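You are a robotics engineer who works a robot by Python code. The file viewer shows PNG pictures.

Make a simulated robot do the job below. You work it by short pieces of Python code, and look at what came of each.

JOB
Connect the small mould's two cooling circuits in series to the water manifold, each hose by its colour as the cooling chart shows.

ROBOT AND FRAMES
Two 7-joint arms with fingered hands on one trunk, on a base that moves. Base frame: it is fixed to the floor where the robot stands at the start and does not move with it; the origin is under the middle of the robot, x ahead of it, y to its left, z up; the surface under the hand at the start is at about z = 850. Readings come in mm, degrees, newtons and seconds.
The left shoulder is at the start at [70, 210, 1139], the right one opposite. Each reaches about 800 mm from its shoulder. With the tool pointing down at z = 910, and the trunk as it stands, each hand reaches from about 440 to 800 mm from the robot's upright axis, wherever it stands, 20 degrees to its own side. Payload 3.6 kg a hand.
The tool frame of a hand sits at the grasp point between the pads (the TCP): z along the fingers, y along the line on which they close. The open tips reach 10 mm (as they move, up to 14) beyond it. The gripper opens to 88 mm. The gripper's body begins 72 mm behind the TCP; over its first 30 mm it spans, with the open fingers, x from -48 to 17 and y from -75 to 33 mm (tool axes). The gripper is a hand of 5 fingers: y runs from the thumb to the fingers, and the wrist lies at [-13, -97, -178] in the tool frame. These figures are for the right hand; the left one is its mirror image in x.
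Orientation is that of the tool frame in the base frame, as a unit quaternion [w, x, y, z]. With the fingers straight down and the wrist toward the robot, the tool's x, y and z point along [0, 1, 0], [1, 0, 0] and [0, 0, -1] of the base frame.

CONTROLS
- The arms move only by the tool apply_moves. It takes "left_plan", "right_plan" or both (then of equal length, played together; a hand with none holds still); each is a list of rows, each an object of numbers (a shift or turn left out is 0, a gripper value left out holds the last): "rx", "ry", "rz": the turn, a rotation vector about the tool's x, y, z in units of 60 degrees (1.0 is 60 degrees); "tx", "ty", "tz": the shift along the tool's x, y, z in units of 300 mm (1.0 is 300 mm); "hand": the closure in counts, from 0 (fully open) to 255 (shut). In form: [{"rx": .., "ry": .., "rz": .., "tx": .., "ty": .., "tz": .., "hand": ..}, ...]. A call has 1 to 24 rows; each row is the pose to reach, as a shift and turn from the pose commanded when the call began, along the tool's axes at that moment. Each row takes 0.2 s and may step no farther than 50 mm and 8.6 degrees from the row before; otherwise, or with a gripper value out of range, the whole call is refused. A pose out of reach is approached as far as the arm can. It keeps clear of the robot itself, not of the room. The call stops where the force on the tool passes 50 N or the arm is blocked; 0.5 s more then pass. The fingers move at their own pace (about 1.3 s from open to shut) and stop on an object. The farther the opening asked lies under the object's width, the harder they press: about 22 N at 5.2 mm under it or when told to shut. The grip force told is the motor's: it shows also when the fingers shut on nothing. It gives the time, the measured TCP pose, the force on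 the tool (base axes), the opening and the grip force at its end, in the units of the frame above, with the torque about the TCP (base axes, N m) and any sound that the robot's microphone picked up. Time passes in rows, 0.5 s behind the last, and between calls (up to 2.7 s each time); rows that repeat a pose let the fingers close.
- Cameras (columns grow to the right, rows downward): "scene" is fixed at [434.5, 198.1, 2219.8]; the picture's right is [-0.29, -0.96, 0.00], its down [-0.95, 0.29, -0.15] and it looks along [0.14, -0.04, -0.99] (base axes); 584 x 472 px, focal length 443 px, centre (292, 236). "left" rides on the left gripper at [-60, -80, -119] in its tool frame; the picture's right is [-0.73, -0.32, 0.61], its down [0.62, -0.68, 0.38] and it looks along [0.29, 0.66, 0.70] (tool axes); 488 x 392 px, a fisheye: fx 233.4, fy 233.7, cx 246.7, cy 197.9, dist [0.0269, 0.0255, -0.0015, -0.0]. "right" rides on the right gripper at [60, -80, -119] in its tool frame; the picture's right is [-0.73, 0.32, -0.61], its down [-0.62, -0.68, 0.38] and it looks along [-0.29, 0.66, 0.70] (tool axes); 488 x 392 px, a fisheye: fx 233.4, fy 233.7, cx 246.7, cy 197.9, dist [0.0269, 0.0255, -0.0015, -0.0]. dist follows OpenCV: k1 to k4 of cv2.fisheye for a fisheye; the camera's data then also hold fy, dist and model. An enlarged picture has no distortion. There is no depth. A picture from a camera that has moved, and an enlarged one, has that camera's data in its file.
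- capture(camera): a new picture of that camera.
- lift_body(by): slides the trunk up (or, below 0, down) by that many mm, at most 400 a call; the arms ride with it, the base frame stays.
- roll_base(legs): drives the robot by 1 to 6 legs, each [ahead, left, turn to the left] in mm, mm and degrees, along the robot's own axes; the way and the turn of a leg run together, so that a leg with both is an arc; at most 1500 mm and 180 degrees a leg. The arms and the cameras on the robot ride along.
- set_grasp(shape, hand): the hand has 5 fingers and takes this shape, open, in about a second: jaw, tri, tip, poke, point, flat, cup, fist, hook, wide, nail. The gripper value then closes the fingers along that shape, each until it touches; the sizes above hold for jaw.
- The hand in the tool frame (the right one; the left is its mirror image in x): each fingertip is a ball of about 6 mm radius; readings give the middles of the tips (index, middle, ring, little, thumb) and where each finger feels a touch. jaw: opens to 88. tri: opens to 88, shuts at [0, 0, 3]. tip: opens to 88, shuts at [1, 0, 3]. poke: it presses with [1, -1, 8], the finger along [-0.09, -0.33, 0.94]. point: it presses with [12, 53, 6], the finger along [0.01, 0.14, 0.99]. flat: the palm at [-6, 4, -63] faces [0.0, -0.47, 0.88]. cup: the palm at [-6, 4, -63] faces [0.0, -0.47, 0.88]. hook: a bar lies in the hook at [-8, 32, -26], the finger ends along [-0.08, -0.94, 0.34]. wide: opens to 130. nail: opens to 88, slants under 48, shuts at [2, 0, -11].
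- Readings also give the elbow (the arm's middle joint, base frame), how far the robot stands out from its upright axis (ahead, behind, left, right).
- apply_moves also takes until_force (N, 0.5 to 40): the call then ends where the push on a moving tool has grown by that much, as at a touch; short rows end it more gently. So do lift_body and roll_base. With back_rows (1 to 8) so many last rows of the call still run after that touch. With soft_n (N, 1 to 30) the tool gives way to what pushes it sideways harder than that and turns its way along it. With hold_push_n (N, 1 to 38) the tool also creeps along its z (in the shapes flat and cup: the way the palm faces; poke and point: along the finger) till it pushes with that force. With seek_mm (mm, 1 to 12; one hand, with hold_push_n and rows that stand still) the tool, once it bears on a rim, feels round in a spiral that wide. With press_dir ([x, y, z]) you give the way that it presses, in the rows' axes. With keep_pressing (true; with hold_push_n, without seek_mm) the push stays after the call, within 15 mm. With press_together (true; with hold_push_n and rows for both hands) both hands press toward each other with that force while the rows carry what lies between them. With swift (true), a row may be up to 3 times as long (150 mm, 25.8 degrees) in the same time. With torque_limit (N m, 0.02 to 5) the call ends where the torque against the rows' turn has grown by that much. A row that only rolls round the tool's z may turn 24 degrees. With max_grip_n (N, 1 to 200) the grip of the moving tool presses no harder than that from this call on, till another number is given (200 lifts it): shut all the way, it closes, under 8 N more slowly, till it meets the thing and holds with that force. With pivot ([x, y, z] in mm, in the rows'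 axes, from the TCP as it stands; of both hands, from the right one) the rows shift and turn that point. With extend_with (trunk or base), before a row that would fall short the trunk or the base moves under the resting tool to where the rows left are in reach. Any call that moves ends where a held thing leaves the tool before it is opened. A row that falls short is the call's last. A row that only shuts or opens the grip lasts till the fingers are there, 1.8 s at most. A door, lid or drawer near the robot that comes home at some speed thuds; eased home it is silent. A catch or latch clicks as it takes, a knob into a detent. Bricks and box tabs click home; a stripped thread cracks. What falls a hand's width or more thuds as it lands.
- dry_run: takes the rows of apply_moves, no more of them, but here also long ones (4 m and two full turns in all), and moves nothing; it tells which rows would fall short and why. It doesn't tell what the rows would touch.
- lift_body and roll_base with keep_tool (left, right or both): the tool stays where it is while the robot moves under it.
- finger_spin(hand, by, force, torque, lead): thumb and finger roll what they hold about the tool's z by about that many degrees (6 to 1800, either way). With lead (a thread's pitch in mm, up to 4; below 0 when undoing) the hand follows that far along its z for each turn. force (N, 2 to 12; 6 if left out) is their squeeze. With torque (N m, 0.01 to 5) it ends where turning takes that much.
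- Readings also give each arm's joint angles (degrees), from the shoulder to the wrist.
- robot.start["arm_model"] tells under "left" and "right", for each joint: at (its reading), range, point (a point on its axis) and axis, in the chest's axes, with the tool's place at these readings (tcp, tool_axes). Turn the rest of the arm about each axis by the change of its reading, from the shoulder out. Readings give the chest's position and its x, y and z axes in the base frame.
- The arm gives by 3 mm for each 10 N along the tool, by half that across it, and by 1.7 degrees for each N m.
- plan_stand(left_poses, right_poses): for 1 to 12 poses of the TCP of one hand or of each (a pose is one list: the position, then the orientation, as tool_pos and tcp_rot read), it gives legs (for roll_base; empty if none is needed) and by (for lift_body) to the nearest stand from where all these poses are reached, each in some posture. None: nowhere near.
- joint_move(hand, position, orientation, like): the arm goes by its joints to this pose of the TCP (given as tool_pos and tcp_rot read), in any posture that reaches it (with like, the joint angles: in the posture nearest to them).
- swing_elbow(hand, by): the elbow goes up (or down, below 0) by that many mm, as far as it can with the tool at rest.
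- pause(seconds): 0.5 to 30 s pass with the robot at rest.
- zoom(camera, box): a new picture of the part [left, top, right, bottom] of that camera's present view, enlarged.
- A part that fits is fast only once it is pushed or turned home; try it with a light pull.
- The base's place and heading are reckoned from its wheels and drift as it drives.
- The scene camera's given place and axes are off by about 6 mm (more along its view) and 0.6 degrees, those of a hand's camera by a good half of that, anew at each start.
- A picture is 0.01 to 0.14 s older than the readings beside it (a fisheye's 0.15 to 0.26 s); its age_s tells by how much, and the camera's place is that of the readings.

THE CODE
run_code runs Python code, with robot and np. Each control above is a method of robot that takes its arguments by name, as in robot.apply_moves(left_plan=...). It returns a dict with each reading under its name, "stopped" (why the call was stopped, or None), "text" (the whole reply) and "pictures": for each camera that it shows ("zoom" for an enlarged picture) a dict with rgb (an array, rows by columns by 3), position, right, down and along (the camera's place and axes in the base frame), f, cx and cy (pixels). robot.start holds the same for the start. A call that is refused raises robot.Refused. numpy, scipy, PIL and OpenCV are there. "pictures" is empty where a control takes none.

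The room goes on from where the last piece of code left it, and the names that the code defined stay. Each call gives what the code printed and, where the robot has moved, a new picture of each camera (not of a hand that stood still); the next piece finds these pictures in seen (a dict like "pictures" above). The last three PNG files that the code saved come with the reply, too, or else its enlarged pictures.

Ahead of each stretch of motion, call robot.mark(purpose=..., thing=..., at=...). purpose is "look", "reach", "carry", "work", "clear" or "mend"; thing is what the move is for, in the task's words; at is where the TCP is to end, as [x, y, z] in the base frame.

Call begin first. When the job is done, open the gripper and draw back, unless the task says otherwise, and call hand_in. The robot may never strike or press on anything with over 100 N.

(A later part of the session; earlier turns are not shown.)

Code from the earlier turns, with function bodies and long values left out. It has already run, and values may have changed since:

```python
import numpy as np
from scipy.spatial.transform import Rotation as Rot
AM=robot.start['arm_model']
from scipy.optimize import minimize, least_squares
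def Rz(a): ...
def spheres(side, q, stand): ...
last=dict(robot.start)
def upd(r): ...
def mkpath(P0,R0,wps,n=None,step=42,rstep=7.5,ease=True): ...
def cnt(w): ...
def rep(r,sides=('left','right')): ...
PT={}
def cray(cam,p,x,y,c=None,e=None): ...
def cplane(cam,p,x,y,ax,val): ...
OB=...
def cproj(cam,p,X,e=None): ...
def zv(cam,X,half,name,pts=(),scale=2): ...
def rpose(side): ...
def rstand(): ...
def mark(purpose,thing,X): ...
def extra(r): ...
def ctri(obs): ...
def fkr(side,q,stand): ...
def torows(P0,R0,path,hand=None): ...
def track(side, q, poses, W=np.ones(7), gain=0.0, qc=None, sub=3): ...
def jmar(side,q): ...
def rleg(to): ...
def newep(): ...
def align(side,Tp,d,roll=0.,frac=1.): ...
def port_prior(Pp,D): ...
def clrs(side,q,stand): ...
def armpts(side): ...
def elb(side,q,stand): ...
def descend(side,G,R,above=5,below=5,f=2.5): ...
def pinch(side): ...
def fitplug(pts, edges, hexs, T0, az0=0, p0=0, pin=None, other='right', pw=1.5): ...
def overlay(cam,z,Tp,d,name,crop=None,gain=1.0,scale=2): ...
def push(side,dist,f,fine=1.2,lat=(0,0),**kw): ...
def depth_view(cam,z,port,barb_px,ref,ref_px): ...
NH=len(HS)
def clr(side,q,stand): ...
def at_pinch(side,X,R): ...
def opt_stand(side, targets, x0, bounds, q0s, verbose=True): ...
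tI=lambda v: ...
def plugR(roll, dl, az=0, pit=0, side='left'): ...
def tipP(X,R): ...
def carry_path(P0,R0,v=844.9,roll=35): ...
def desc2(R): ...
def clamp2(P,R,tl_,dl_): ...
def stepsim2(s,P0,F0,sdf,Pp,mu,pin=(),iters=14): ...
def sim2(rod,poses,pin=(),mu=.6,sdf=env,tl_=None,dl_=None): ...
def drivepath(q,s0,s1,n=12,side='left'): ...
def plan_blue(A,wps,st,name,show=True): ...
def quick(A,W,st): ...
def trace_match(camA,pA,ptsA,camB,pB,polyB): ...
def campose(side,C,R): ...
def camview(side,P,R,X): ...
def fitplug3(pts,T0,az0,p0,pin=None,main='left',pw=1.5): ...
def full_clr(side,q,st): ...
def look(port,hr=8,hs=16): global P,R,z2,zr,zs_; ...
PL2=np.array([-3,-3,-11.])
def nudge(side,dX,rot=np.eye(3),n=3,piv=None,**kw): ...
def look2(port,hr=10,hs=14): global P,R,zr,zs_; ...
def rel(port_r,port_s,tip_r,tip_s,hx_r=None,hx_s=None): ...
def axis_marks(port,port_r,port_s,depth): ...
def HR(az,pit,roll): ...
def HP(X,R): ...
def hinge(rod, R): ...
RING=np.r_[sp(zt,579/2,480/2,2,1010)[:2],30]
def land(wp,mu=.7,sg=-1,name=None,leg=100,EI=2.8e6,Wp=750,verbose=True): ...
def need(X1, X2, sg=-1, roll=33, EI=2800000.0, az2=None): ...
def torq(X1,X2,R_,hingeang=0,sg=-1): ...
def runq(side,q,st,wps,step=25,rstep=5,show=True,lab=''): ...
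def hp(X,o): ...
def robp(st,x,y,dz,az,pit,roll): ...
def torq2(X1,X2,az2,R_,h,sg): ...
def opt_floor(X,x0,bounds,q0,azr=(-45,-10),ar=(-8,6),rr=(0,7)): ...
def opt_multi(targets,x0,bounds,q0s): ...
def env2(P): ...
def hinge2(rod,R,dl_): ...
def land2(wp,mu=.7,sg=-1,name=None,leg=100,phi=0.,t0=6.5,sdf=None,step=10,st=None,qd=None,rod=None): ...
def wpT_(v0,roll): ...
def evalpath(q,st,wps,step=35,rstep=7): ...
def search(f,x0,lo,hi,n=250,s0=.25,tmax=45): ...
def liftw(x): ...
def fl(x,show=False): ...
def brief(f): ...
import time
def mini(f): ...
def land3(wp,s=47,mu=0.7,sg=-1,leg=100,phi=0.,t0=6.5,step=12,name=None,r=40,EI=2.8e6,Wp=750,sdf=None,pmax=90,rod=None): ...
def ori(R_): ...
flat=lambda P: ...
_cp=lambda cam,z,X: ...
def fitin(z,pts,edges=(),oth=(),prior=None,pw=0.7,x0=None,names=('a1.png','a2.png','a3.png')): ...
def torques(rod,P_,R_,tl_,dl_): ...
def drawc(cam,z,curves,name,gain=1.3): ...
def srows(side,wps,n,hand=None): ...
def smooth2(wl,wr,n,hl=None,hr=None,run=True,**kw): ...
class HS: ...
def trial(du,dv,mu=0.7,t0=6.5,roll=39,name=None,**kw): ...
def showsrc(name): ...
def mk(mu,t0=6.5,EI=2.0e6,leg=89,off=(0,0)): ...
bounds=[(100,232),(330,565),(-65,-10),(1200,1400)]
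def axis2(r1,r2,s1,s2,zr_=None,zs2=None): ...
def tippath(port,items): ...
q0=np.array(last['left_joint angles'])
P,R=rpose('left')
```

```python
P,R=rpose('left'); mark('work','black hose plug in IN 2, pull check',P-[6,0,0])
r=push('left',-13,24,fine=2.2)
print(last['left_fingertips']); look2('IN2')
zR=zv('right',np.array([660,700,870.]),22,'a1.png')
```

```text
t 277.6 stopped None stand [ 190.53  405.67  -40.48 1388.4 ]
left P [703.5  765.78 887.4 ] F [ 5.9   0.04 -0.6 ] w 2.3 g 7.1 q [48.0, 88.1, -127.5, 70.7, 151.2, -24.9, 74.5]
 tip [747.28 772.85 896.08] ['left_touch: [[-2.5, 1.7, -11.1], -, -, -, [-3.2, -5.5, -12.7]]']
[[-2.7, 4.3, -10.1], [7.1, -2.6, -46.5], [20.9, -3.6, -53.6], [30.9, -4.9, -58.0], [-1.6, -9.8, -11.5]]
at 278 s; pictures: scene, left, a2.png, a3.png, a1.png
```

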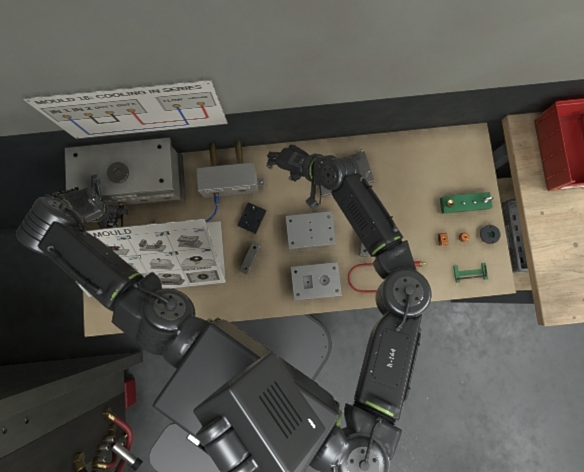

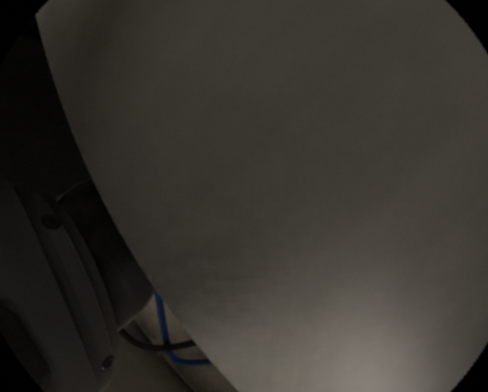

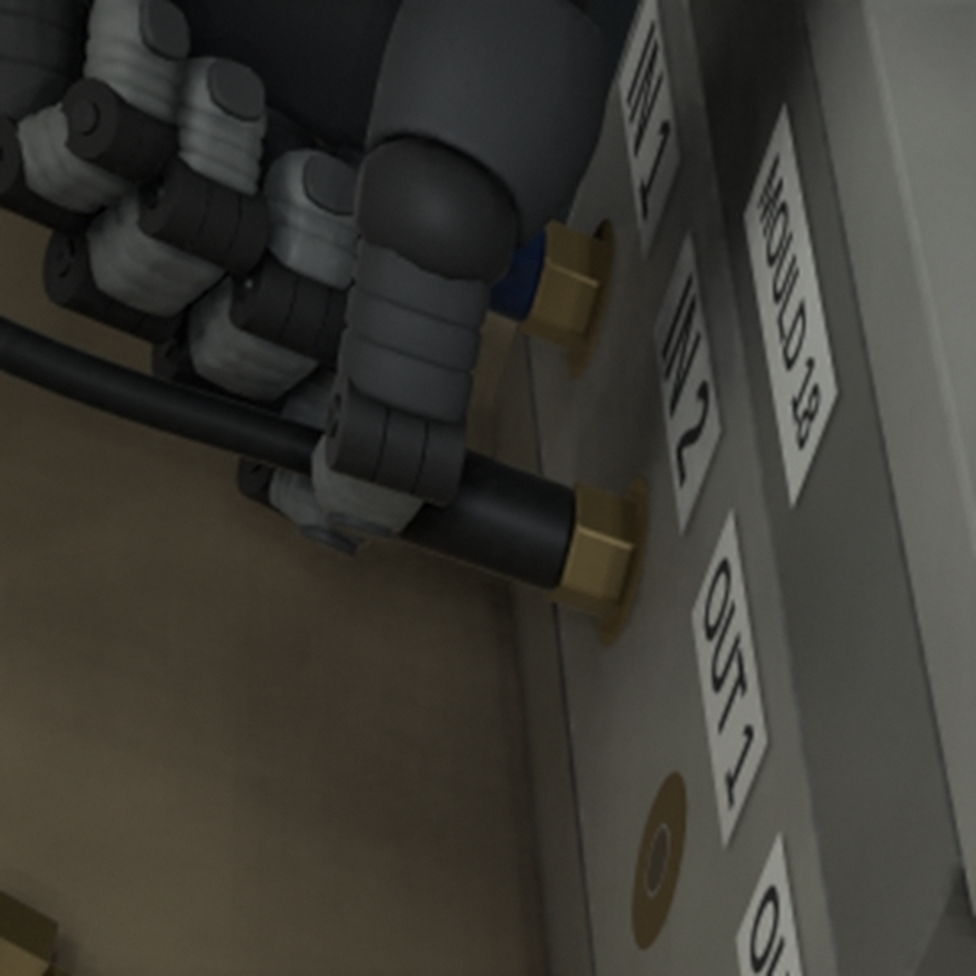

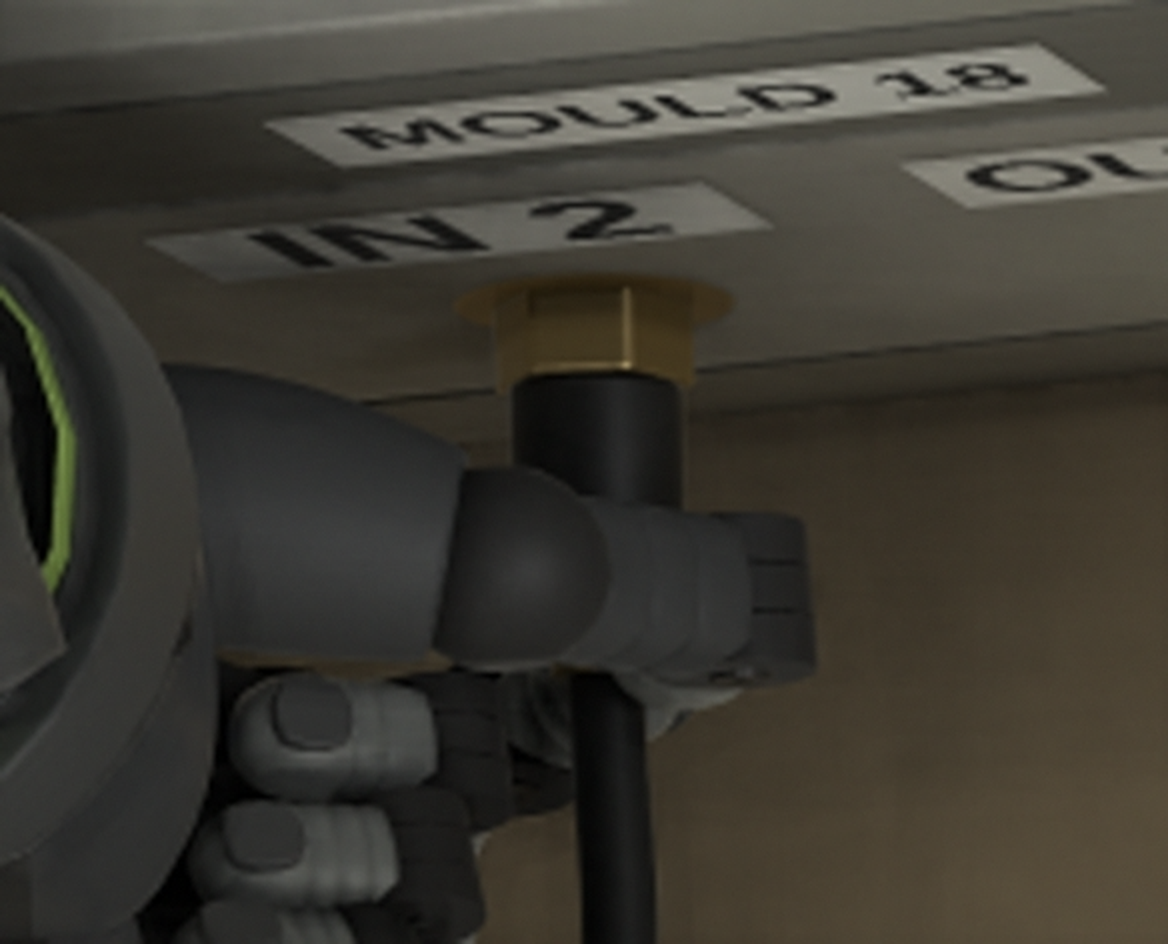

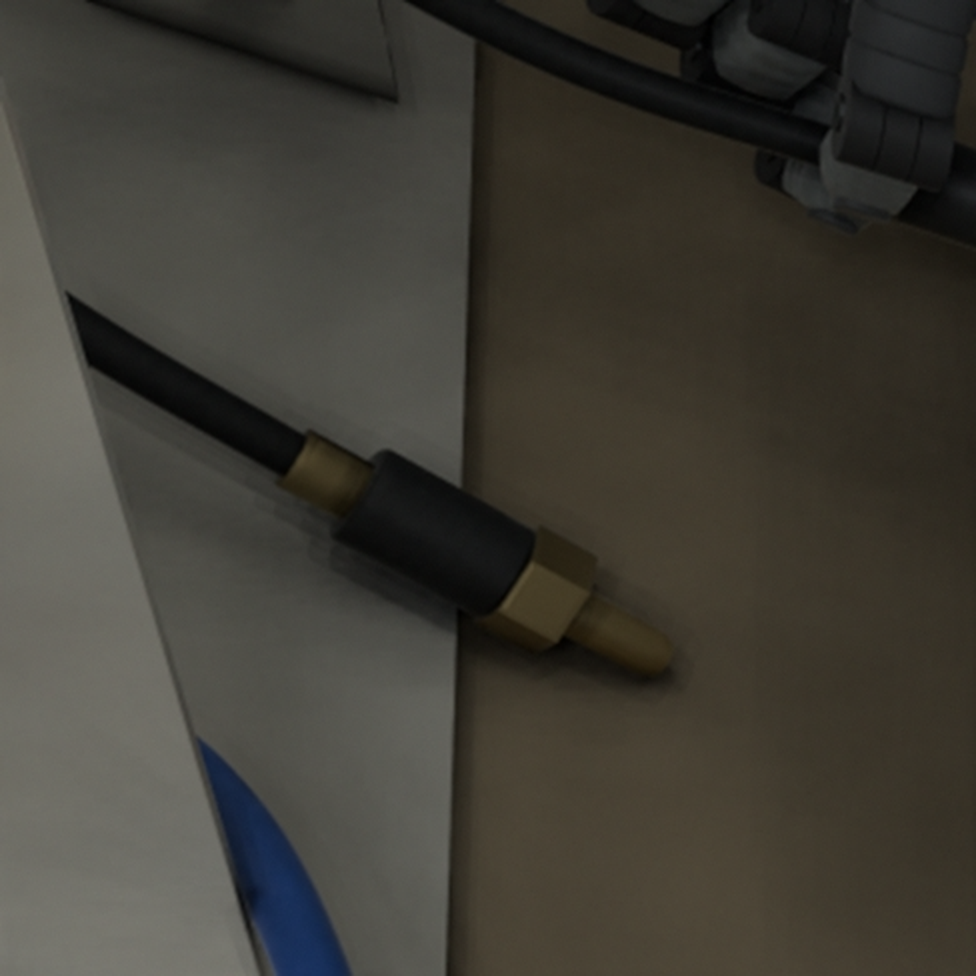

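```python
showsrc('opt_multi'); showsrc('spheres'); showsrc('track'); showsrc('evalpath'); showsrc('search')
zs=zv('scene',np.array([690,690,860.]),14,'a2.png')
```

```text
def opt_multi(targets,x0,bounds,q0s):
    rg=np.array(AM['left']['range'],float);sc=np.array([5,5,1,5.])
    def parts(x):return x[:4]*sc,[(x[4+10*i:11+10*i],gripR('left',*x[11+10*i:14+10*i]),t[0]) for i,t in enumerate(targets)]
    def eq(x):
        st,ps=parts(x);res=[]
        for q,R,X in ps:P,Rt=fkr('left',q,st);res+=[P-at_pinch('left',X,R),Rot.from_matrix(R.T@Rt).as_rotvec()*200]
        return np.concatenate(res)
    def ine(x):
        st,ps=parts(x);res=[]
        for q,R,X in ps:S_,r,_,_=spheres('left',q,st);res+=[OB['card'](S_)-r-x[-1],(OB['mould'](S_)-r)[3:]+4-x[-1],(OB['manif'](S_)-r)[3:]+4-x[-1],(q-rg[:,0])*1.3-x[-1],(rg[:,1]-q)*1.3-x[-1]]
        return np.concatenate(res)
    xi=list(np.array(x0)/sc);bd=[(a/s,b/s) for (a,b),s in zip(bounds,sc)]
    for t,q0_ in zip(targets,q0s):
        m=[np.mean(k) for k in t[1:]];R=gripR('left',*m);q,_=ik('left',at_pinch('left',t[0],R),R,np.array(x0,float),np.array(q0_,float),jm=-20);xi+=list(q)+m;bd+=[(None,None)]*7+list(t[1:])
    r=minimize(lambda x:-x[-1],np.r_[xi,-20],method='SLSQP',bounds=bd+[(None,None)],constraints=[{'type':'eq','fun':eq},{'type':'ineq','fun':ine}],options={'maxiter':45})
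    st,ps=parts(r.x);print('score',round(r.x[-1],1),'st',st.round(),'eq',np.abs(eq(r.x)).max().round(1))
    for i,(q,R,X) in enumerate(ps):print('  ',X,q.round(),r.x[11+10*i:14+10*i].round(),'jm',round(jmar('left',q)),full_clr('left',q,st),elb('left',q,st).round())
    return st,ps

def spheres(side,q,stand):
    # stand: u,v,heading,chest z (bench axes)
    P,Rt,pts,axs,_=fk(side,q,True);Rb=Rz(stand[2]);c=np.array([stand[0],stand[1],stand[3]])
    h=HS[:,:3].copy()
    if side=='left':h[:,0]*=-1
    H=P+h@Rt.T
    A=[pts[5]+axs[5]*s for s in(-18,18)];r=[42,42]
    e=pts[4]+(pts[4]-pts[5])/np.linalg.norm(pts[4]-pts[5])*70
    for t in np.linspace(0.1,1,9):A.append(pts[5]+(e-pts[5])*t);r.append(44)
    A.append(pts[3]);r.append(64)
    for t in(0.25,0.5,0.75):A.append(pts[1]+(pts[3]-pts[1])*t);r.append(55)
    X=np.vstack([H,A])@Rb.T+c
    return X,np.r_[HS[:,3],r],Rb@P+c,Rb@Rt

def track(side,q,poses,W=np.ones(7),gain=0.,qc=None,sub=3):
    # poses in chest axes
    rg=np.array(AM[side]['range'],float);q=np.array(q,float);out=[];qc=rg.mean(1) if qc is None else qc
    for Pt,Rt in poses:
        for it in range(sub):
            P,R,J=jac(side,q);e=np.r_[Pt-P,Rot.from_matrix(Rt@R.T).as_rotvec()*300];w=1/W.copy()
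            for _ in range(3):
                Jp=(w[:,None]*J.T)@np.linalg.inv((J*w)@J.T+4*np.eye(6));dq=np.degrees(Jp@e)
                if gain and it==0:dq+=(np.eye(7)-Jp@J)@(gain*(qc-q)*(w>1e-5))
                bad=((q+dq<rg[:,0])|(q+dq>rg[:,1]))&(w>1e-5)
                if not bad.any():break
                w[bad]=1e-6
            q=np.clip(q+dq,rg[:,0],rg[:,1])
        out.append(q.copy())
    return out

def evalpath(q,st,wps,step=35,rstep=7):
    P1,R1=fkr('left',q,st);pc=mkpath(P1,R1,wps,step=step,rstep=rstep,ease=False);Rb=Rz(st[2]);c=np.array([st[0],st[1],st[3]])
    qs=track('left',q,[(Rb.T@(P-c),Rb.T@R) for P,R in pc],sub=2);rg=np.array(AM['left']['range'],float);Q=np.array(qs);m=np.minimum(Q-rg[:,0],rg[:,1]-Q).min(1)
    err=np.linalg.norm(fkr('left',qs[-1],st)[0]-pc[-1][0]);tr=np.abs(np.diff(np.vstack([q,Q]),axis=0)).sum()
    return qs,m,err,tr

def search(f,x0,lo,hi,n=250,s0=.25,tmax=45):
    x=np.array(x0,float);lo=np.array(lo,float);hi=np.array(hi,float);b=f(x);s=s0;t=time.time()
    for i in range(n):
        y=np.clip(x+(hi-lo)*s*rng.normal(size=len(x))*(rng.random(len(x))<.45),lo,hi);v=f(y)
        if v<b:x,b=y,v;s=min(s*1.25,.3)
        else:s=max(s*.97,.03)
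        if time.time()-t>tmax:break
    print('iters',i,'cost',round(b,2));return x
at 278 s; pictures: a2.png
```

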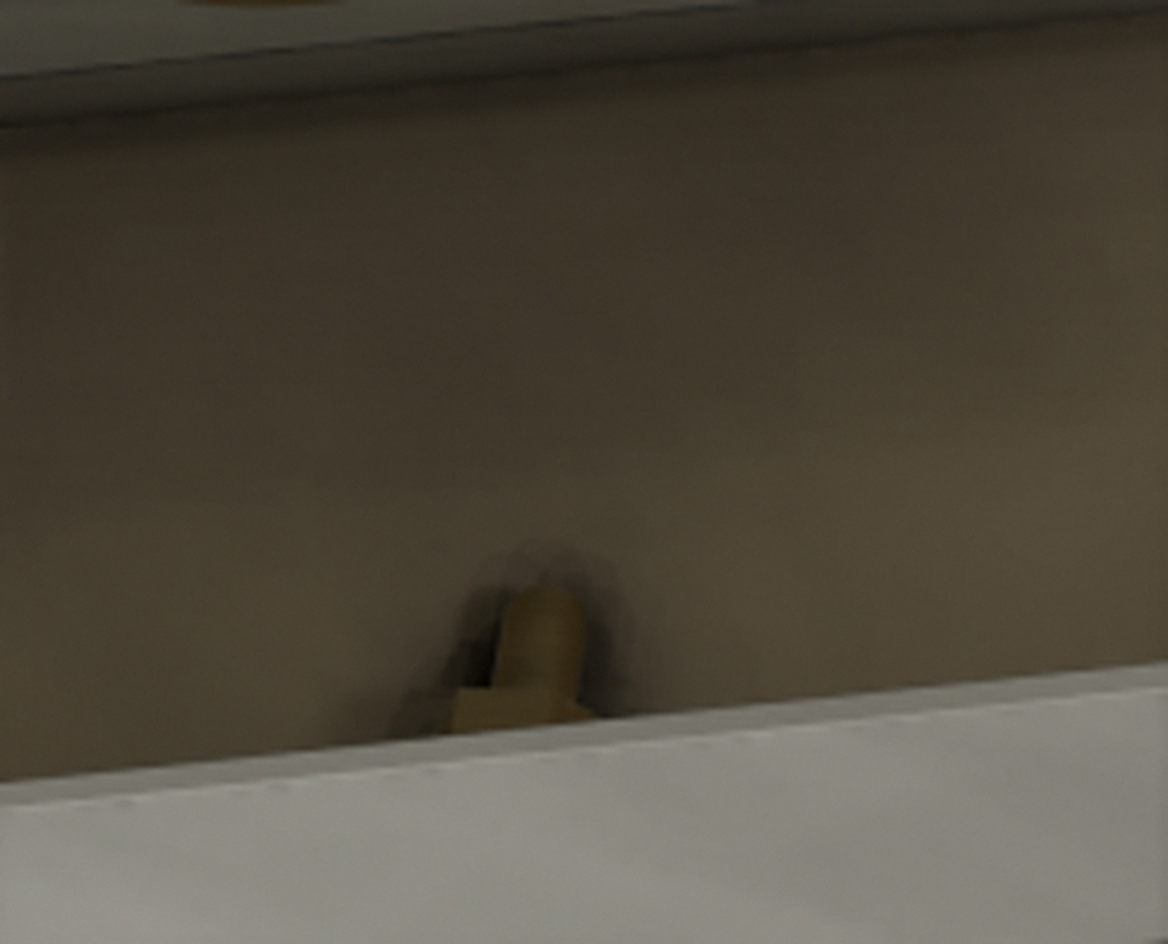

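```python
Xt,e=ctri([('right',zR,668,660),('scene',zs,549,592)]); print(Xt,e)
dK2=axis2((668,660),(292,455),(549,592),(536,690),zR,zs)
# barb on the right ray at 50 mm from the tip
o_,dr=cray('right',zR,292/2,455/2); ts=np.linspace(500,700,2001); X_=o_+ts[:,None]*dr; dd=np.abs(np.linalg.norm(X_-Xt,axis=1)-50)
for i in np.where((dd[1:-1]<dd[:-2])&(dd[1:-1]<dd[2:]))[0]: print(X_[i+1],dd[i+1])
for zz in (860,863,866): print(cplane('right',zR,292/2,455/2,2,zz))
q0=np.array(last['left_joint angles']); st=rstand(); print(st,q0)
targets=[(np.array([638,706,862.]),(-25,-12),(-22,-5),(0,12)),(np.array([681,704.6,899.5]),(-5,6),(-10,-2),(30,42)),(np.array([700,704.6,899.5]),(-5,6),(-6,0),(36,42))]
qa=np.array([33,85,-99,118,56,-71,162.]); qb=np.array([40,85,-110,100,100,-35,110.])
t=time.time()
sK,psK=opt_multi(targets,(225,500,-50,1330),bounds,[qa,qb,qb]); print(time.time()-t)
sK2,psK2=opt_multi(targets,(180,405,-40,1340),[(178,184),(400,410),(-41,-39.5),(1200,1400)],[qa,qb,qb]); print(time.time()-t)
```

```text
[679.93 695.38 854.2 ] [0.39 0.39]
az -3.8 pitch -19.6
[631.94 706.68 864.96] 0.4627179158340624
[632.32 713.05 860.  ]
[632.09 709.2  863.  ]
[631.86 705.35 866.  ]
[ 183.39  403.76  -40.26 1388.4 ] [  48.    88.1 -127.5   70.7  151.2  -24.9   74.5]
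score 18.8 st [ 232.  509.  -54. 1319.] eq 0.0
   [638. 706. 862.] [  30.   92. -103.  118.   54.  -60.  155.] [-25. -22.  12.] jm 17 (19, 15, 25) [ 695.  755. 1300.]
   [681.  704.6 899.5] [  44.  110. -117.  116.   72.  -26.  151.] [ 0. -8. 35.] jm 21 (24, 15, 25) [ 646.  804. 1367.]
   [700.  704.6 899.5] [  46.  111. -122.  114.   70.  -14.  158.] [ 4. -1. 42.] jm 14 (23, 15, 7) [ 640.  810. 1368.]
10.749701023101807
score 6.4 st [ 184.  410.  -41. 1400.] eq 0.0
   [638. 706. 862.] [  62.   71. -142.   86.   72.  -44.  138.] [-18. -22.  12.] jm 5 (6, 2, 25) [ 631.  678. 1324.]
   [681.  704.6 899.5] [  40.   88. -111.   85.   98.  -28.  117.] [-1. -8. 33.] jm 36 (22, 15, 25) [ 587.  745. 1363.]
   [700.  704.6 899.5] [  39.   88. -113.   83.  117.  -16.  107.] [ 2. -0. 40.] jm 34 (17, 16, 7) [ 586.  746. 1363.]
23.41594886779785
at 278 s; pictures: none, as the robot has not moved
```

```python
KT=Xt.copy(); KB=np.array([632.0,707.0,864.8]); dKr=(KT-KB)/np.linalg.norm(KT-KB); GK=KT-46.5*dKr; print(GK,np.degrees([np.arctan2(dKr[1],dKr[0]),np.arcsin(dKr[2])]))
targets=[(GK,(-28,-8),(-28,-5),(0,14)),(np.array([681,704.6,899.5]),(-5,6),(-12,-2),(30,42)),(np.array([700,704.6,899.5]),(-5,6),(-6,0),(36,42))]
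t=time.time()
sK2,psK2=opt_multi(targets,(181,405,-40.2,1389),[(180,182),(404,406),(-40.4,-40.2),(1250,1400)],[np.array([62,71,-142,86,72,-44,138.]),qb,qb])
sK3,psK3=opt_multi(targets,(210,470,-48,1350),[(150,222),(380,520),(-56,-35),(1370,1400)],[np.array([40,85,-115,110,56,-60,150.]),qb,qb])
sK4,psK4=opt_multi(targets,(210,470,-48,1350),[(150,222),(380,520),(-56,-35),(1250,1400)],[qa,qb,qb]); print(time.time()-t)
print(AM['left']['range'])
```

```text
[635.75 706.09 863.97] [-13.63 -12.13]
score 9.7 st [ 182.  406.  -40. 1400.] eq 0.0
   [635.75 706.09 863.97] [  60.   65. -140.   83.   73.  -57.  139.] [-19. -28.   2.] jm 7 (10, 6, 25) [ 634.  653. 1306.]
   [681.  704.6 899.5] [  39.   88. -110.   83.  106.  -26.  111.] [ 0. -7. 35.] jm 37 (19, 16, 25) [ 582.  744. 1362.]
   [700.  704.6 899.5] [  39.   87. -110.   80.  116.  -22.  103.] [ 0. -3. 38.] jm 37 (24, 10, 21) [ 583.  743. 1359.]
score 21.3 st [ 221.  468.  -53. 1377.] eq 0.0
   [635.75 706.09 863.97] [  42.   82. -123.  102.   58.  -52.  147.] [-28. -27.  11.] jm 24 (21, 17, 25) [ 691.  694. 1316.]
   [681.  704.6 899.5] [  35.   98. -120.  101.   82.   -9.  141.] [-4. -6. 37.] jm 27 (22, 17, 25) [ 664.  742. 1381.]
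   [700.  704.6 899.5] [  33.   97. -122.   99.   91.    2.  144.] [ 6. -0. 42.] jm 25 (21, 17, 7) [ 665.  741. 1379.]
score 21.3 st [ 222.  476.  -56. 1337.] eq 0.0
   [635.75 706.09 863.97] [  29.   91. -107.  111.   57.  -55.  146.] [-28. -27.  12.] jm 26 (21, 17, 27) [ 690.  710. 1311.]
   [681.  704.6 899.5] [  36.  107. -120.  108.   82.  -11.  139.] [-3. -6. 37.] jm 27 (22, 17, 25) [ 655.  751. 1380.]
   [700.  704.6 899.5] [  35.  106. -122.  106.   90.   -0.  143.] [ 6.  0. 42.] jm 25 (21, 17, 7) [ 656.  750. 1378.]
22.410118341445923
[[-66.0, 170.0], [-23.0, 147.0], [-147.0, 147.0], [2.0, 144.0], [-164.0, 164.0], [-81.0, 81.0], [-172.0, 172.0]]
at 278 s; pictures: none, as the robot has not moved
```

```python
SP=np.array([218,468,-52.5,1388.])
def keeproll(q,s0,s1,side='left'):
    P_,R_=fkr(side,q,s0); out=[]
    for s_ in drivepath(q,s0,s1,n=8):
        Rb=Rz(s_[2]);c=np.array([s_[0],s_[1],s_[3]]); q=track(side,q,[(Rb.T@(P_-c),Rb.T@R_)])[-1]; out.append((q,s_))
    return out
P,R=rpose('left'); C0=P+R@PL2; o0=ori(R); print(C0,o0)
def planK(x,show=False):
    w1=[(P-R[:,2]*14+[2,0,0],R),hp((690,768,945),(o0[0]-2,-5,37)),hp(x[0:3],x[3:6])]
    qs,m,err,_=evalpath(q0,st,w1,step=30,rstep=7); c=[full_clr('left',q,st)[:2] for q in qs[2:]]
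    kr_=keeproll(qs[-1],st,SP); q=kr_[-1][0]; c+=[full_clr('left',a,b)[:2] for a,b in kr_[1::2]]
    w2=[hp(x[6:9],x[9:12]),hp(GK+[2,0,24],x[12:15]),hp(GK,x[12:15])]
    qs2,m2,err2,_=evalpath(q,SP,w2,step=18,rstep=5); c+=[full_clr('left',a,SP)[:2] for a in qs2]
    w3=[hp(GK+[8,0,22],x[12:15]),hp(x[15:18],x[18:21]),hp((681,704.6,901),(0,-8,36)),hp((700,704.6,899.5),(3,-3,38))]
    qs3,m3,err3,_=evalpath(qs2[-1],SP,w3,step=15,rstep=5); c3=[full_clr('left',a,SP)[:2] for a in qs3]
    c=np.array(c); c3=np.array(c3)
    if show:
        print('jm',m.min().round(),m2.min().round(),m3.min().round(),'err',round(err,1),round(err2,1),round(err3,1)); print(c.T); print(c3.T); print(qs[-1].round(),q.round(),qs2[-1].round(),qs3[-1].round())
    sc=min(c[:,0].min()+4,c[:,1].min(),c3[:-3,0].min()+4,c3[:-3,1].min(),m2.min(),m3.min(),16)
    return -sc+(err+err2+err3)+0.15*abs(x[12]+14)+0.15*abs(x[13]+14)
xK=np.array([665,730,965,-12,-16,26, 645,712,925,-22,-24,14, -24,-25,11, 662,705,915,-12,-17,24.])
planK(xK,True)
lo=xK-np.array([25,25,30,12,10,12]*1+[20,15,20,10,8,10]+[6,5,8]+[15,10,15,10,8,12]); hi=xK+np.array([25,25,30,12,10,12]+[20,15,20,10,8,10]+[10,8,3]+[15,10,20,10,8,12])
xK=search(planK,xK,lo,hi,n=400,tmax=45); print(xK.round()); planK(xK,True)
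```

```text
[698.3  770.66 897.61] (np.float64(5.640280931686724), np.float64(-4.077214940074839), np.float64(38.81539973454165))
jm 20.0 22.0 24.0 err 0.0 0.0 0.0
[[23 26 30 35 35 35 35 35 31 23 16 12 13 17 21 24]
 [27 28 29 31 31 31 31 31 33 36 25  8 -3  0  4  5]]
[[ 25  26  25  24  25  28  28  27  27  28  29  31]
 [  0  -6 -15  -8   3  10  15  16  15  15  16  13]]
[  47.  100. -105.   95.   88.  -51.  114.] [  42.  108. -115.  108.   83.  -38.  130.] [  36.   80. -117.   98.   63.  -51.  150.] [  38.   95. -123.   96.   96.   -6.  137.]
iters 314 cost -1.89
[646. 727. 937. -15. -16.  30. 631. 701. 945. -23. -31.  22. -29. -20.
  10. 661. 705. 933. -16. -10.  36.]
jm 20.0 13.0 15.0 err 0.0 0.0 0.0
[[19 17 17 19 18 17 16 15 17 19 22 26 20  8  3  1  2  8]
 [27 31 37 38 38 38 38 38 36 31 25 17 15 11  8 15 21 22]]
[[ 6  4  3  1  1  4  8 13 15 18 25 29 31]
 [17 11  5 10 20 31 37 36 35 30 18 16 13]]
[  47.   97. -112.   93.   92.  -43.  109.] [  42.  103. -121.  106.   84.  -29.  127.] [  36.   81. -118.  102.   50.  -51.  159.] [  38.   95. -123.   96.   96.   -6.  137.]
at 278 s; pictures: none, as the robot has not moved
```

```python
rg=np.array(AM['left']['range'],float)
def level_opt(z,st_,x0,q0_,vb=(640,730),rb=(-5,45)):
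    def parts(x): return x[:7],np.array([x[7]*3,x[8]*3,z]),HR(*x[9:12])
    def eq(x):
        q,X,R_=parts(x);P_,Rt=fkr('left',q,st_);return np.r_[P_-HP(X,R_),Rot.from_matrix(R_.T@Rt).as_rotvec()*200]
    def ine(x):
        q,X,R_=parts(x);S_,r_,_,_=spheres('left',q,st_)
        return np.r_[OB['card'](S_)-r_+5-x[-1],(OB['mould'](S_)-r_)-x[-1],(S_[2:NH,2]-r_[2:NH]-853)+15-x[-1],(q-rg[:,0])*1.4-x[-1],(rg[:,1]-q)*1.4-x[-1]]
    r=minimize(lambda x:-x[-1],np.r_[q0_,x0[0]/3,x0[1]/3,x0[2:],0],method='SLSQP',bounds=[(None,None)]*7+[(615/3,690/3),(vb[0]/3,vb[1]/3),(-45,5),(-36,0),rb,(None,25)],constraints=[{'type':'eq','fun':eq},{'type':'ineq','fun':ine}],options={'maxiter':50})
    q,X,R_=parts(r.x);S_,r_,_,_=spheres('left',q,st_)
    print(X.round(),r.x[9:12].round(),'m',round(r.x[-1],1),q.round(),'cam',S_[25].round(),full_clr('left',q,st_));return q,np.r_[X[:2],r.x[9:12]]
q_=np.array([36,80,-117,98,63,-51,150.]); x_=np.array([636,706,-26,-26,11.])
for z in (880,900,920,940,960,980):
    q_,x_=level_opt(z,SP,x_,q_,vb=(700,712))
print()
q_=np.array([36,80,-117,98,63,-51,150.]); x_=np.array([636,690,-26,-26,5.])
for z in (880,900,920,940,960):
    q_,x_=level_opt(z,SP,x_,q_,vb=(650,712))
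```

```text
[640. 700. 880.] [-45. -29.  17.] m 25.0 [  50.   82. -129.  103.   57.  -53.  136.] cam [691. 584. 968.] (20, 25, 27)
[637. 703. 900.] [-45. -35.  16.] m 25.0 [  52.   84. -128.  104.   61.  -61.  131.] cam [691. 580. 976.] (20, 25, 25)
[642. 700. 920.] [-45. -36.  16.] m 21.8 [  59.   87. -131.  107.   62.  -65.  128.] cam [696. 575. 993.] (17, 22, 25)
[622. 700. 940.] [-45. -29.  36.] m 25.0 [  59.  100. -129.  108.   78.  -51.  108.] cam [ 707.  613. 1036.] (22, 25, 25)
[621. 701. 960.] [-44. -29.  36.] m 25.0 [  60.  104. -127.  111.   78.  -54.  107.] cam [ 708.  617. 1056.] (24, 43, 25)
[620. 702. 980.] [-43. -28.  36.] m 25.0 [  60.  109. -124.  114.   79.  -57.  106.] cam [ 708.  620. 1077.] (25, 51, 10)

[633. 662. 880.] [-34. -28.  14.] m 25.0 [  46.   79. -121.  104.   62.  -59.  145.] cam [698. 552. 967.] (20, 25, 27)
[640. 662. 900.] [-32. -29.  13.] m 25.0 [  48.   83. -120.  106.   64.  -62.  142.] cam [709. 554. 986.] (20, 25, 25)
[649. 652. 920.] [-32. -28.  16.] m 25.0 [  51.   87. -118.  109.   67.  -63.  139.] cam [ 721.  549. 1010.] (20, 25, 25)
[652. 653. 940.] [-30. -26.  18.] m 25.0 [  53.   93. -117.  112.   68.  -63.  137.] cam [ 728.  558. 1035.] (20, 28, 10)
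[652. 655. 960.] [-29. -25.  20.] m 25.0 [  54.   98. -115.  115.   69.  -63.  136.] cam [ 730.  565. 1059.] (24, 29, 10)
at 278 s; pictures: none, as the robot has not moved
```

```python
from scipy.optimize import minimize
HSl=HS.copy(); HSl[:,0]*=-1
def Rfast(o):
    az,p,ro=np.radians(o); ca,sa,cp,sp_,cr,sr=np.cos(az),np.sin(az),np.cos(p),np.sin(p),np.cos(ro),np.sin(ro)
    A=np.array([[ca,-sa,0],[sa,ca,0],[0,0,1]])@np.array([[cp,0,-sp_],[0,1,0],[sp_,0,cp]])@np.array([[1,0,0],[0,cr,sr],[0,-sr,cr]])
    return A@np.diag([-1.,1,-1])
print(np.abs(Rfast((-20,-15,30))-HR(-20,-15,30)).max())
q_=np.array([42,82,-123,102,58,-52,147.]); P_,R_=fkr('left',q_,SP); S_,r_,_,_=spheres('left',q_,SP); print(((S_[NH:NH+4]-P_)@R_).round())
WR=((S_[NH]+S_[NH+1])/2-P_)@R_
def hand_sph(x,elbow):
    R_=Rfast(x[3:]); P_=x[:3]-R_@PL2; H=P_+HSl[:,:3]@R_.T; W_=P_+R_@WR; e=(elbow-W_)/np.linalg.norm(elbow-W_)
    return np.vstack([H,W_,W_+35*e,W_+70*e,W_+105*e]),np.r_[HS[:,3],49,44,44,44]
def sd_cap(X,A,B,r): 
    A,B=np.array(A,float),np.array(B,float); t=np.clip((X-A)@(B-A)/((B-A)@(B-A)),0,1); return np.linalg.norm(X-A-t[:,None]*(B-A),axis=1)-r
def hclr(x,elbow,plugs=('IN2',)):
    X,r_=hand_sph(x,elbow); o=[OB['card'](X)-r_+5,OB['mould'](X)-r_,OB['manif'](X)-r_,np.maximum(np.hypot(X[:,0]-RING[0],X[:,1]-RING[1])-RING[2],X[:,2]-1010)-r_+6]
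    for k in plugs: o.append(sd_cap(X,PT[k],PT[k]-[36,0,0],8)-r_+8)
    d=np.min(o,0); return d
def optpath(a,b,init,elbow,m=13,N=7,umax=None,plugs=('IN2',),zmin=None,extra_c=None):
    a,b=np.array(a,float),np.array(b,float); K=np.vstack([a,init,b]); s=np.r_[0,np.cumsum(np.linalg.norm(np.diff(K,axis=0)*[1,1,1,2,2,2],axis=1))]; t=np.linspace(0,s[-1],N+2)[1:-1]
    x0=np.array([np.interp(t,s,K[:,i]) for i in range(6)]).T; w=np.array([1,1,1,2.2,2.2,2.2])
    full=lambda x: np.vstack([a,x.reshape(N,6),b])
    def f(x):
        D=np.diff(full(x),axis=0)*w; return ((D**2).sum()+0.7*(np.diff(D,axis=0)**2).sum())/300
    ma,mb=hclr(a,elbow,plugs),hclr(b,elbow,plugs)
    def c(x):
        F=full(x); Q=np.vstack([F[1:-1],(F[1:]+F[:-1])/2]); o=[]
        for i,p in enumerate(Q):
            need=np.full(len(ma),float(m))
            if i in (0,N): need=np.minimum(need,ma+(2 if i==0 else 0))
            if i in (N-1,2*N): need=np.minimum(need,mb+(2 if i==N-1 else 0))
            d=hclr(p,elbow,plugs)-need; o+=[d[:21].min(),d[21:25].min(),d[25],d[26],d[27:].min()]
            if umax is not None: o.append(umax-p[0])
            if zmin is not None: o.append(p[2]-zmin(p))
            if extra_c is not None: o+=list(extra_c(p))
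        return np.array(o)
    r=minimize(f,x0.ravel(),method='SLSQP',constraints=[{'type':'ineq','fun':c}],options={'maxiter':40}); F=full(r.x)
    print('cost',round(r.fun,1),'viol',c(r.x).min().round(1)); print(F.round()); return F
elbK=np.array([680,720,1330.])
t=time.time()
oG=(-24,-23,11)
a=np.r_[C0-R[:,2]*15+[-2,0,4],o0]; b=np.r_[GK+[2,0,22],-26,-25,12]
print(hclr(a,elbK).min(),hclr(b,elbK).min(),hclr(np.r_[GK,oG],elbK).min(),hclr(np.r_[GK,oG],elbK).argmin())
F1=optpath(a,b,[(680,760,950,0,-10,38),(630,705,950,-35,-28,32),(640,700,915,-40,-33,16)],elbK); print(time.time()-t)
```

```text
1.1102230246251565e-16
[[  -3.  -89. -184.]
 [  28. -105. -172.]
 [  24.  -93. -202.]
 [  37.  -88. -228.]]
9.843255277325397 5.053162945164331 7.8941845770494865 25
cost 12.9 viol -0.0
[[696. 780. 913.   6.  -4.  39.]
 [684. 768. 920.   2.  -6.  36.]
 [672. 752. 925.  -1.  -8.  34.]
 [663. 741. 927.  -5. -10.  31.]
 [655. 732. 929. -10. -11.  28.]
 [650. 725. 927. -15. -14.  24.]
 [644. 718. 923. -20. -16.  21.]
 [639. 712. 910. -25. -19.  16.]
 [638. 706. 886. -26. -25.  12.]]
31.344202995300293
at 278 s; pictures: none, as the robot has not moved
```

```python
def show(x):
    d=hclr(np.array(x,float),elbK); return f'{np.round(x)} fing {d[:21].min():.0f} palm {d[21:25].min():.0f} cam {d[25]:.0f} wrist {d[27:].min():.0f}'
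for o in [(-20,-20,8),(-22,-22,5),(-24,-23,6),(-24,-20,10),(-28,-24,8),(-20,-24,2)]:
    print(show(np.r_[GK,o]),'|',show(np.r_[GK+[0,0,22],o]))
for x in F1: print(show(x))
```

```text
[636. 706. 864. -20. -20.   8.] fing 37 palm 48 cam 9 wrist 11 | [636. 706. 886. -20. -20.   8.] fing 34 palm 49 cam 9 wrist 10
[636. 706. 864. -22. -22.   5.] fing 36 palm 49 cam 13 wrist 12 | [636. 706. 886. -22. -22.   5.] fing 35 palm 49 cam 13 wrist 8
[636. 706. 864. -24. -23.   6.] fing 36 palm 48 cam 14 wrist 12 | [636. 706. 886. -24. -23.   6.] fing 34 palm 48 cam 14 wrist 9
[636. 706. 864. -24. -20.  10.] fing 36 palm 49 cam 14 wrist 9 | [636. 706. 886. -24. -20.  10.] fing 33 palm 49 cam 14 wrist 8
[636. 706. 864. -28. -24.   8.] fing 36 palm 47 cam 18 wrist 12 | [636. 706. 886. -28. -24.   8.] fing 33 palm 48 cam 18 wrist 9
[636. 706. 864. -20. -24.   2.] fing 36 palm 46 cam 11 wrist 13 | [636. 706. 886. -20. -24.   2.] fing 36 palm 46 cam 11 wrist 11
[696. 780. 913.   6.  -4.  39.] fing 10 palm 18 cam 30 wrist 36
[684. 768. 920.   2.  -6.  36.] fing 14 palm 26 cam 34 wrist 32
[672. 752. 925.  -1.  -8.  34.] fing 14 palm 34 cam 36 wrist 28
[663. 741. 927.  -5. -10.  31.] fing 18 palm 41 cam 36 wrist 23
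[655. 732. 929. -10. -11.  28.] fing 24 palm 41 cam 34 wrist 20
[650. 725. 927. -15. -14.  24.] fing 30 palm 41 cam 29 wrist 18
[644. 718. 923. -20. -16.  21.] fing 35 palm 40 cam 21 wrist 14
[639. 712. 910. -25. -19.  16.] fing 33 palm 43 cam 9 wrist 13
[638. 706. 886. -26. -25.  12.] fing 30 palm 37 cam 5 wrist 20
at 278 s; pictures: none, as the robot has not moved
```

```python
oG=np.array([-24,-22.5,7.]); hov=np.array([668,746,942,-3,-9,33.])
b=np.r_[GK+[2.5,0,22],-25,-23,8]
F1=optpath(hov,b,[(650,725,930,-15,-14,24),(641,712,912,-24,-19,15)],elbK,m=12,N=4)
sO=np.array([680,704.6,902,0,-8,37.])
F2=optpath(b,sO,[(641,708,912,-24,-19,15),(650,706,928,-14,-13,26),(670,705,915,-4,-9,35)],elbK,m=12,N=5)
for x in np.vstack([F1,F2]): print(show(x))
W2=lambda F:[hp(x[:3],x[3:]) for x in F]
w1=[(P-R[:,2]*14+[2,0,0],R),hp((688,772,928),(3,-5,37)),hp(hov[:3],hov[3:])]
qs=runq('left',q0,st,w1,step=10); kr_=keeproll(qs[-1],st,SP); print([(round(jmar('left',a)),full_clr('left',a,b_)[:2]) for a,b_ in kr_],kr_[-1][0].round())
qs=runq('left',kr_[-1][0],SP,W2(F1[1:])+[hp(GK,oG)],step=8,rstep=3); qs=runq('left',qs[-1],SP,W2(F2)+[hp((700,704.6,899.5),(3,-3,38))],step=8,rstep=3)
qr=np.array(last['right_joint angles']); Pq,Rq=fkr('right',qr,SP); print('right rides to',Pq,camview('right',Pq,Rq,PT['OUT1']),camview('right',Pq,Rq,GK),Pq+Rq@[60,-80,-119],clrs('right',qr,SP))
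```

```text
cost 11.3 viol -0.0
[[668. 746. 942.  -3.  -9.  33.]
 [658. 738. 936. -10. -12.  29.]
 [648. 730. 929. -17. -15.  25.]
 [639. 722. 921. -23. -19.  20.]
 [634. 714. 908. -27. -22.  15.]
 [638. 706. 886. -25. -23.   8.]]
cost 10.6 viol -0.0
[[638. 706. 886. -25. -23.   8.]
 [636. 706. 906. -28. -21.  16.]
 [640. 706. 913. -26. -17.  22.]
 [648. 706. 913. -20. -15.  26.]
 [659. 705. 909. -14. -12.  30.]
 [669. 705. 906.  -7. -10.  33.]
 [680. 705. 902.   0.  -8.  37.]]
[668. 746. 942.  -3.  -9.  33.] fing 19 palm 41 cam 52 wrist 28
[658. 738. 936. -10. -12.  29.] fing 21 palm 42 cam 40 wrist 25
[648. 730. 929. -17. -15.  25.] fing 25 palm 41 cam 29 wrist 20
[639. 722. 921. -23. -19.  20.] fing 32 palm 39 cam 17 wrist 13
[634. 714. 908. -27. -22.  15.] fing 33 palm 42 cam 12 wrist 12
[638. 706. 886. -25. -23.   8.] fing 31 palm 44 cam 11 wrist 12
[638. 706. 886. -25. -23.   8.] fing 31 palm 44 cam 11 wrist 12
[636. 706. 906. -28. -21.  16.] fing 35 palm 44 cam 12 wrist 12
[640. 706. 913. -26. -17.  22.] fing 34 palm 41 cam 15 wrist 12
[648. 706. 913. -20. -15.  26.] fing 28 palm 41 cam 14 wrist 21
[659. 705. 909. -14. -12.  30.] fing 21 palm 33 cam 16 wrist 29
[669. 705. 906.  -7. -10.  33.] fing 15 palm 27 cam 16 wrist 35
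[680. 705. 902.   0.  -8.  37.] fing 12 palm 23 cam 14 wrist 38
 jm 13 card 12 mould 12 wall 102 err 0.0 q [  47.   99. -114.   89.  104.  -34.  107.]
[(32, (14, 38)), (31, (14, 38)), (30, (14, 38)), (29, (14, 38)), (28, (14, 38)), (27, (14, 38)), (25, (14, 38)), (24, (14, 38))] [  39.  105. -123.  102.   98.  -17.  124.]
 jm 15 card -3 mould 11 wall 124 err 0.0 q [  34.   80. -115.  100.   56.  -55.  157.]
 jm 16 card -3 mould 11 wall 104 err 0.0 q [  35.   95. -120.   96.   97.   -6.  136.]
right rides to [ 705.82  233.57 1136.66] [ 95. 108.] [ 53. 116.] [ 592.13  204.94 1238.73] {'card': (254, 9), 'mould': (367, 4), 'manif': (226, 3), 'wall': (121, 18)}
at 278 s; pictures: none, as the robot has not moved
```

```python
kr2=keeproll(qr,st,SP,'right'); print([round(jmar('right',a)) for a,b_ in kr2],kr2[-1][0].round())
P,R=rpose('left')
mark('clear','black hose plug in IN 2',w1[-1][0])
p0=[(P+[2,0,0],R),(P+[3,0,0],R)]
path=p0+mkpath(*p0[-1],[(P-R[:,2]*15+[2,0,0],R),hp((688,772,928),(3,-5,37)),hp(hov[:3]+[2,0,2],hov[3:])],n=8,ease=False)
rows=torows(P,R,path,hand=[cnt(14),cnt(21),cnt(21)]+list(np.linspace(cnt(21),cnt(26),7)))
t=robot.dry_run(left_plan=rows)['text']; print(t.split('\n')[0]); assert 'every row is in reach' in t
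r=upd(robot.apply_moves(left_plan=rows)); rep(r,('left',)); print(extra(r))
P,R=rpose('left'); print(P+R@PL2,ori(R),rstand())
zw=zv('right',np.array([670,750,1010.]),45,'a1.png'); print(clrs('left',np.array(last['left_joint angles']),rstand()))
```

```text
[13, 12, 11, 10, 9, 8, 7, 5] [ 77. -18. -91.  42. 126. -54. -60.]
every row is in reach
t 280.2 stopped None stand [ 188.53  405.99  -40.46 1388.8 ]
left P [671.36 744.18 934.  ] F [ 0.35 -0.75 -0.1 ] w 25.4 g 0.0 q [45.1, 99.5, -111.5, 89.4, 104.3, -34.6, 107.1]
["left joints allow a turn about the tool's z of: [40.0, -60.0]"]
[667.77 747.29 944.27] (np.float64(-2.704324421680902), np.float64(-8.851758237142858), np.float64(33.01453878235106)) [ 181.39  404.07  -40.25 1388.8 ]
{'card': (15, 18), 'mould': (38, 20), 'manif': (195, 2), 'wall': (122, 25)}
at 280 s; pictures: scene, left, a1.png
```

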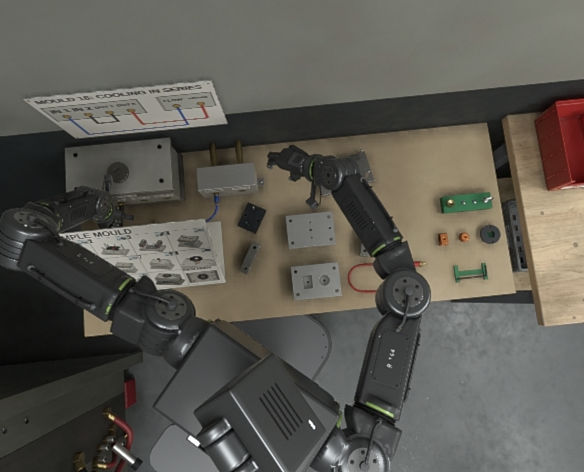

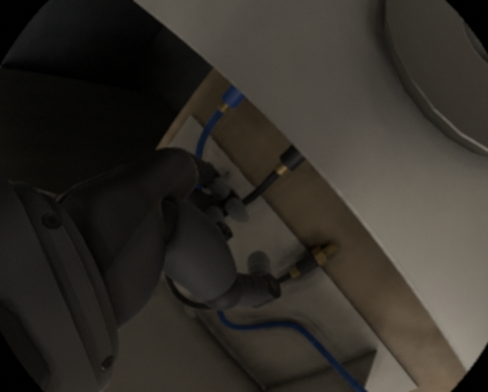

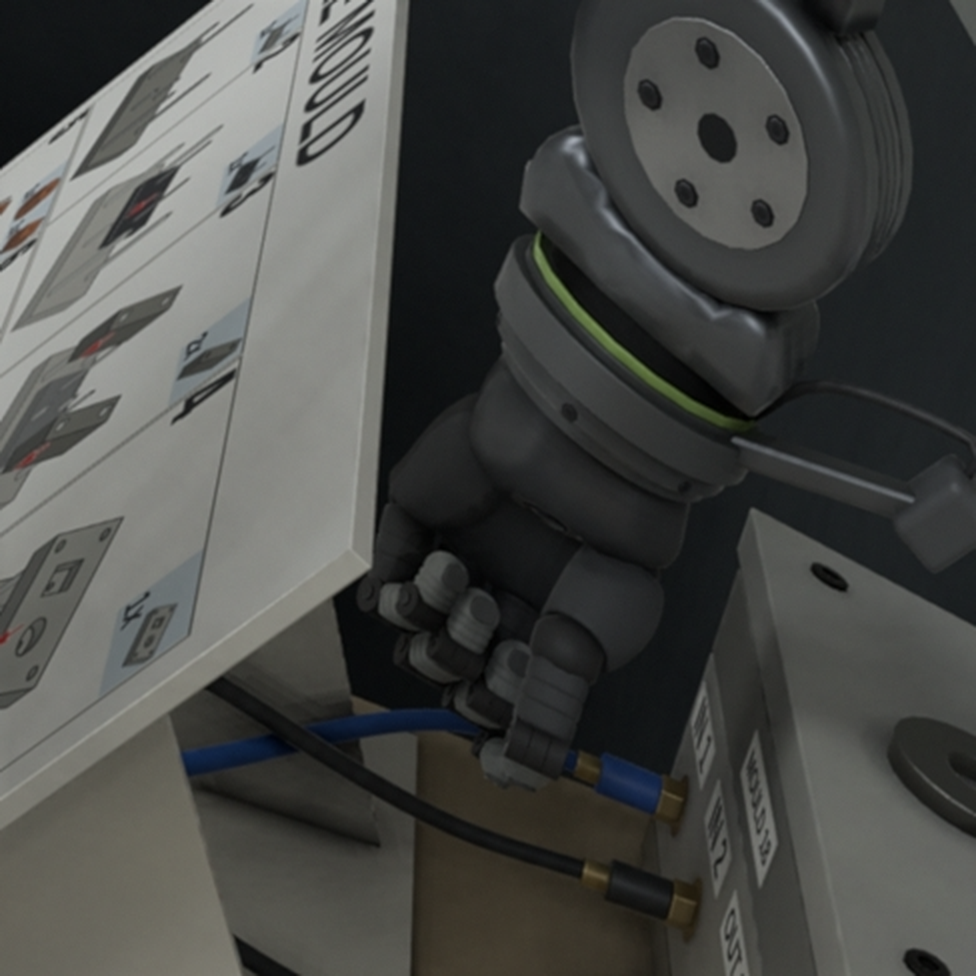

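```python
zl0=zv('left',KT-25*dKr,22,'a1.png'); zR0=zv('right',KT-25*dKr,14,'a2.png')
mark('reach','free plug of the black hose',P)
r=upd(robot.roll_base(legs=[rleg(SP[:3])],keep_tool='left')); rep(r); print(extra(r)); newep()
P,R=rpose('left'); print(P+R@PL2,ori(R),rstand())
names=['RET','bp1','bp2','IN2','OUT1','OUT2','mtr','mo_r','bolt','ph1','ph4','bar1']
za=zv('right',np.array([700,560,900.]),55,'a3.png',pts=[PT[k] for k in names])
for k in names: print(k,(cproj('right',za,PT[k])[0]*2).round())
```

```text
t 282.7 stopped None stand [ 225.49  469.92  -52.77 1389.7 ]
left P [671.71 743.94 934.5 ] F [-0.27  0.35  0.9 ] w 25.4 g 0.0 q [32.1, 104.8, -117.3, 102.4, 102.3, -15.2, 120.3]
right P [ 712.65  231.41 1135.7 ] F [-0.53  0.1   0.  ] w 45.7 g 0.0 q [79.5, -8.8, -95.0, 53.7, 122.5, -42.6, -46.5]
[]
[668.21 747.01 944.74] (np.float64(-3.053988022982425), np.float64(-9.234926507569082), np.float64(32.979264417207354)) [ 218.12  468.13  -52.56 1389.7 ]
RET [843. 924.]
bp1 [ 650. 1025.]
bp2 [399. 971.]
IN2 [577. 183.]
OUT1 [616. 293.]
OUT2 [660. 414.]
mtr [946. 961.]
mo_r [758. 256.]
bolt [ 971. 1123.]
ph1 [ 469. 1574.]
ph4 [ -99. 1812.]
bar1 [-128. 1174.]
at 283 s; pictures: scene, right, a1.png, a2.png, a3.png
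```

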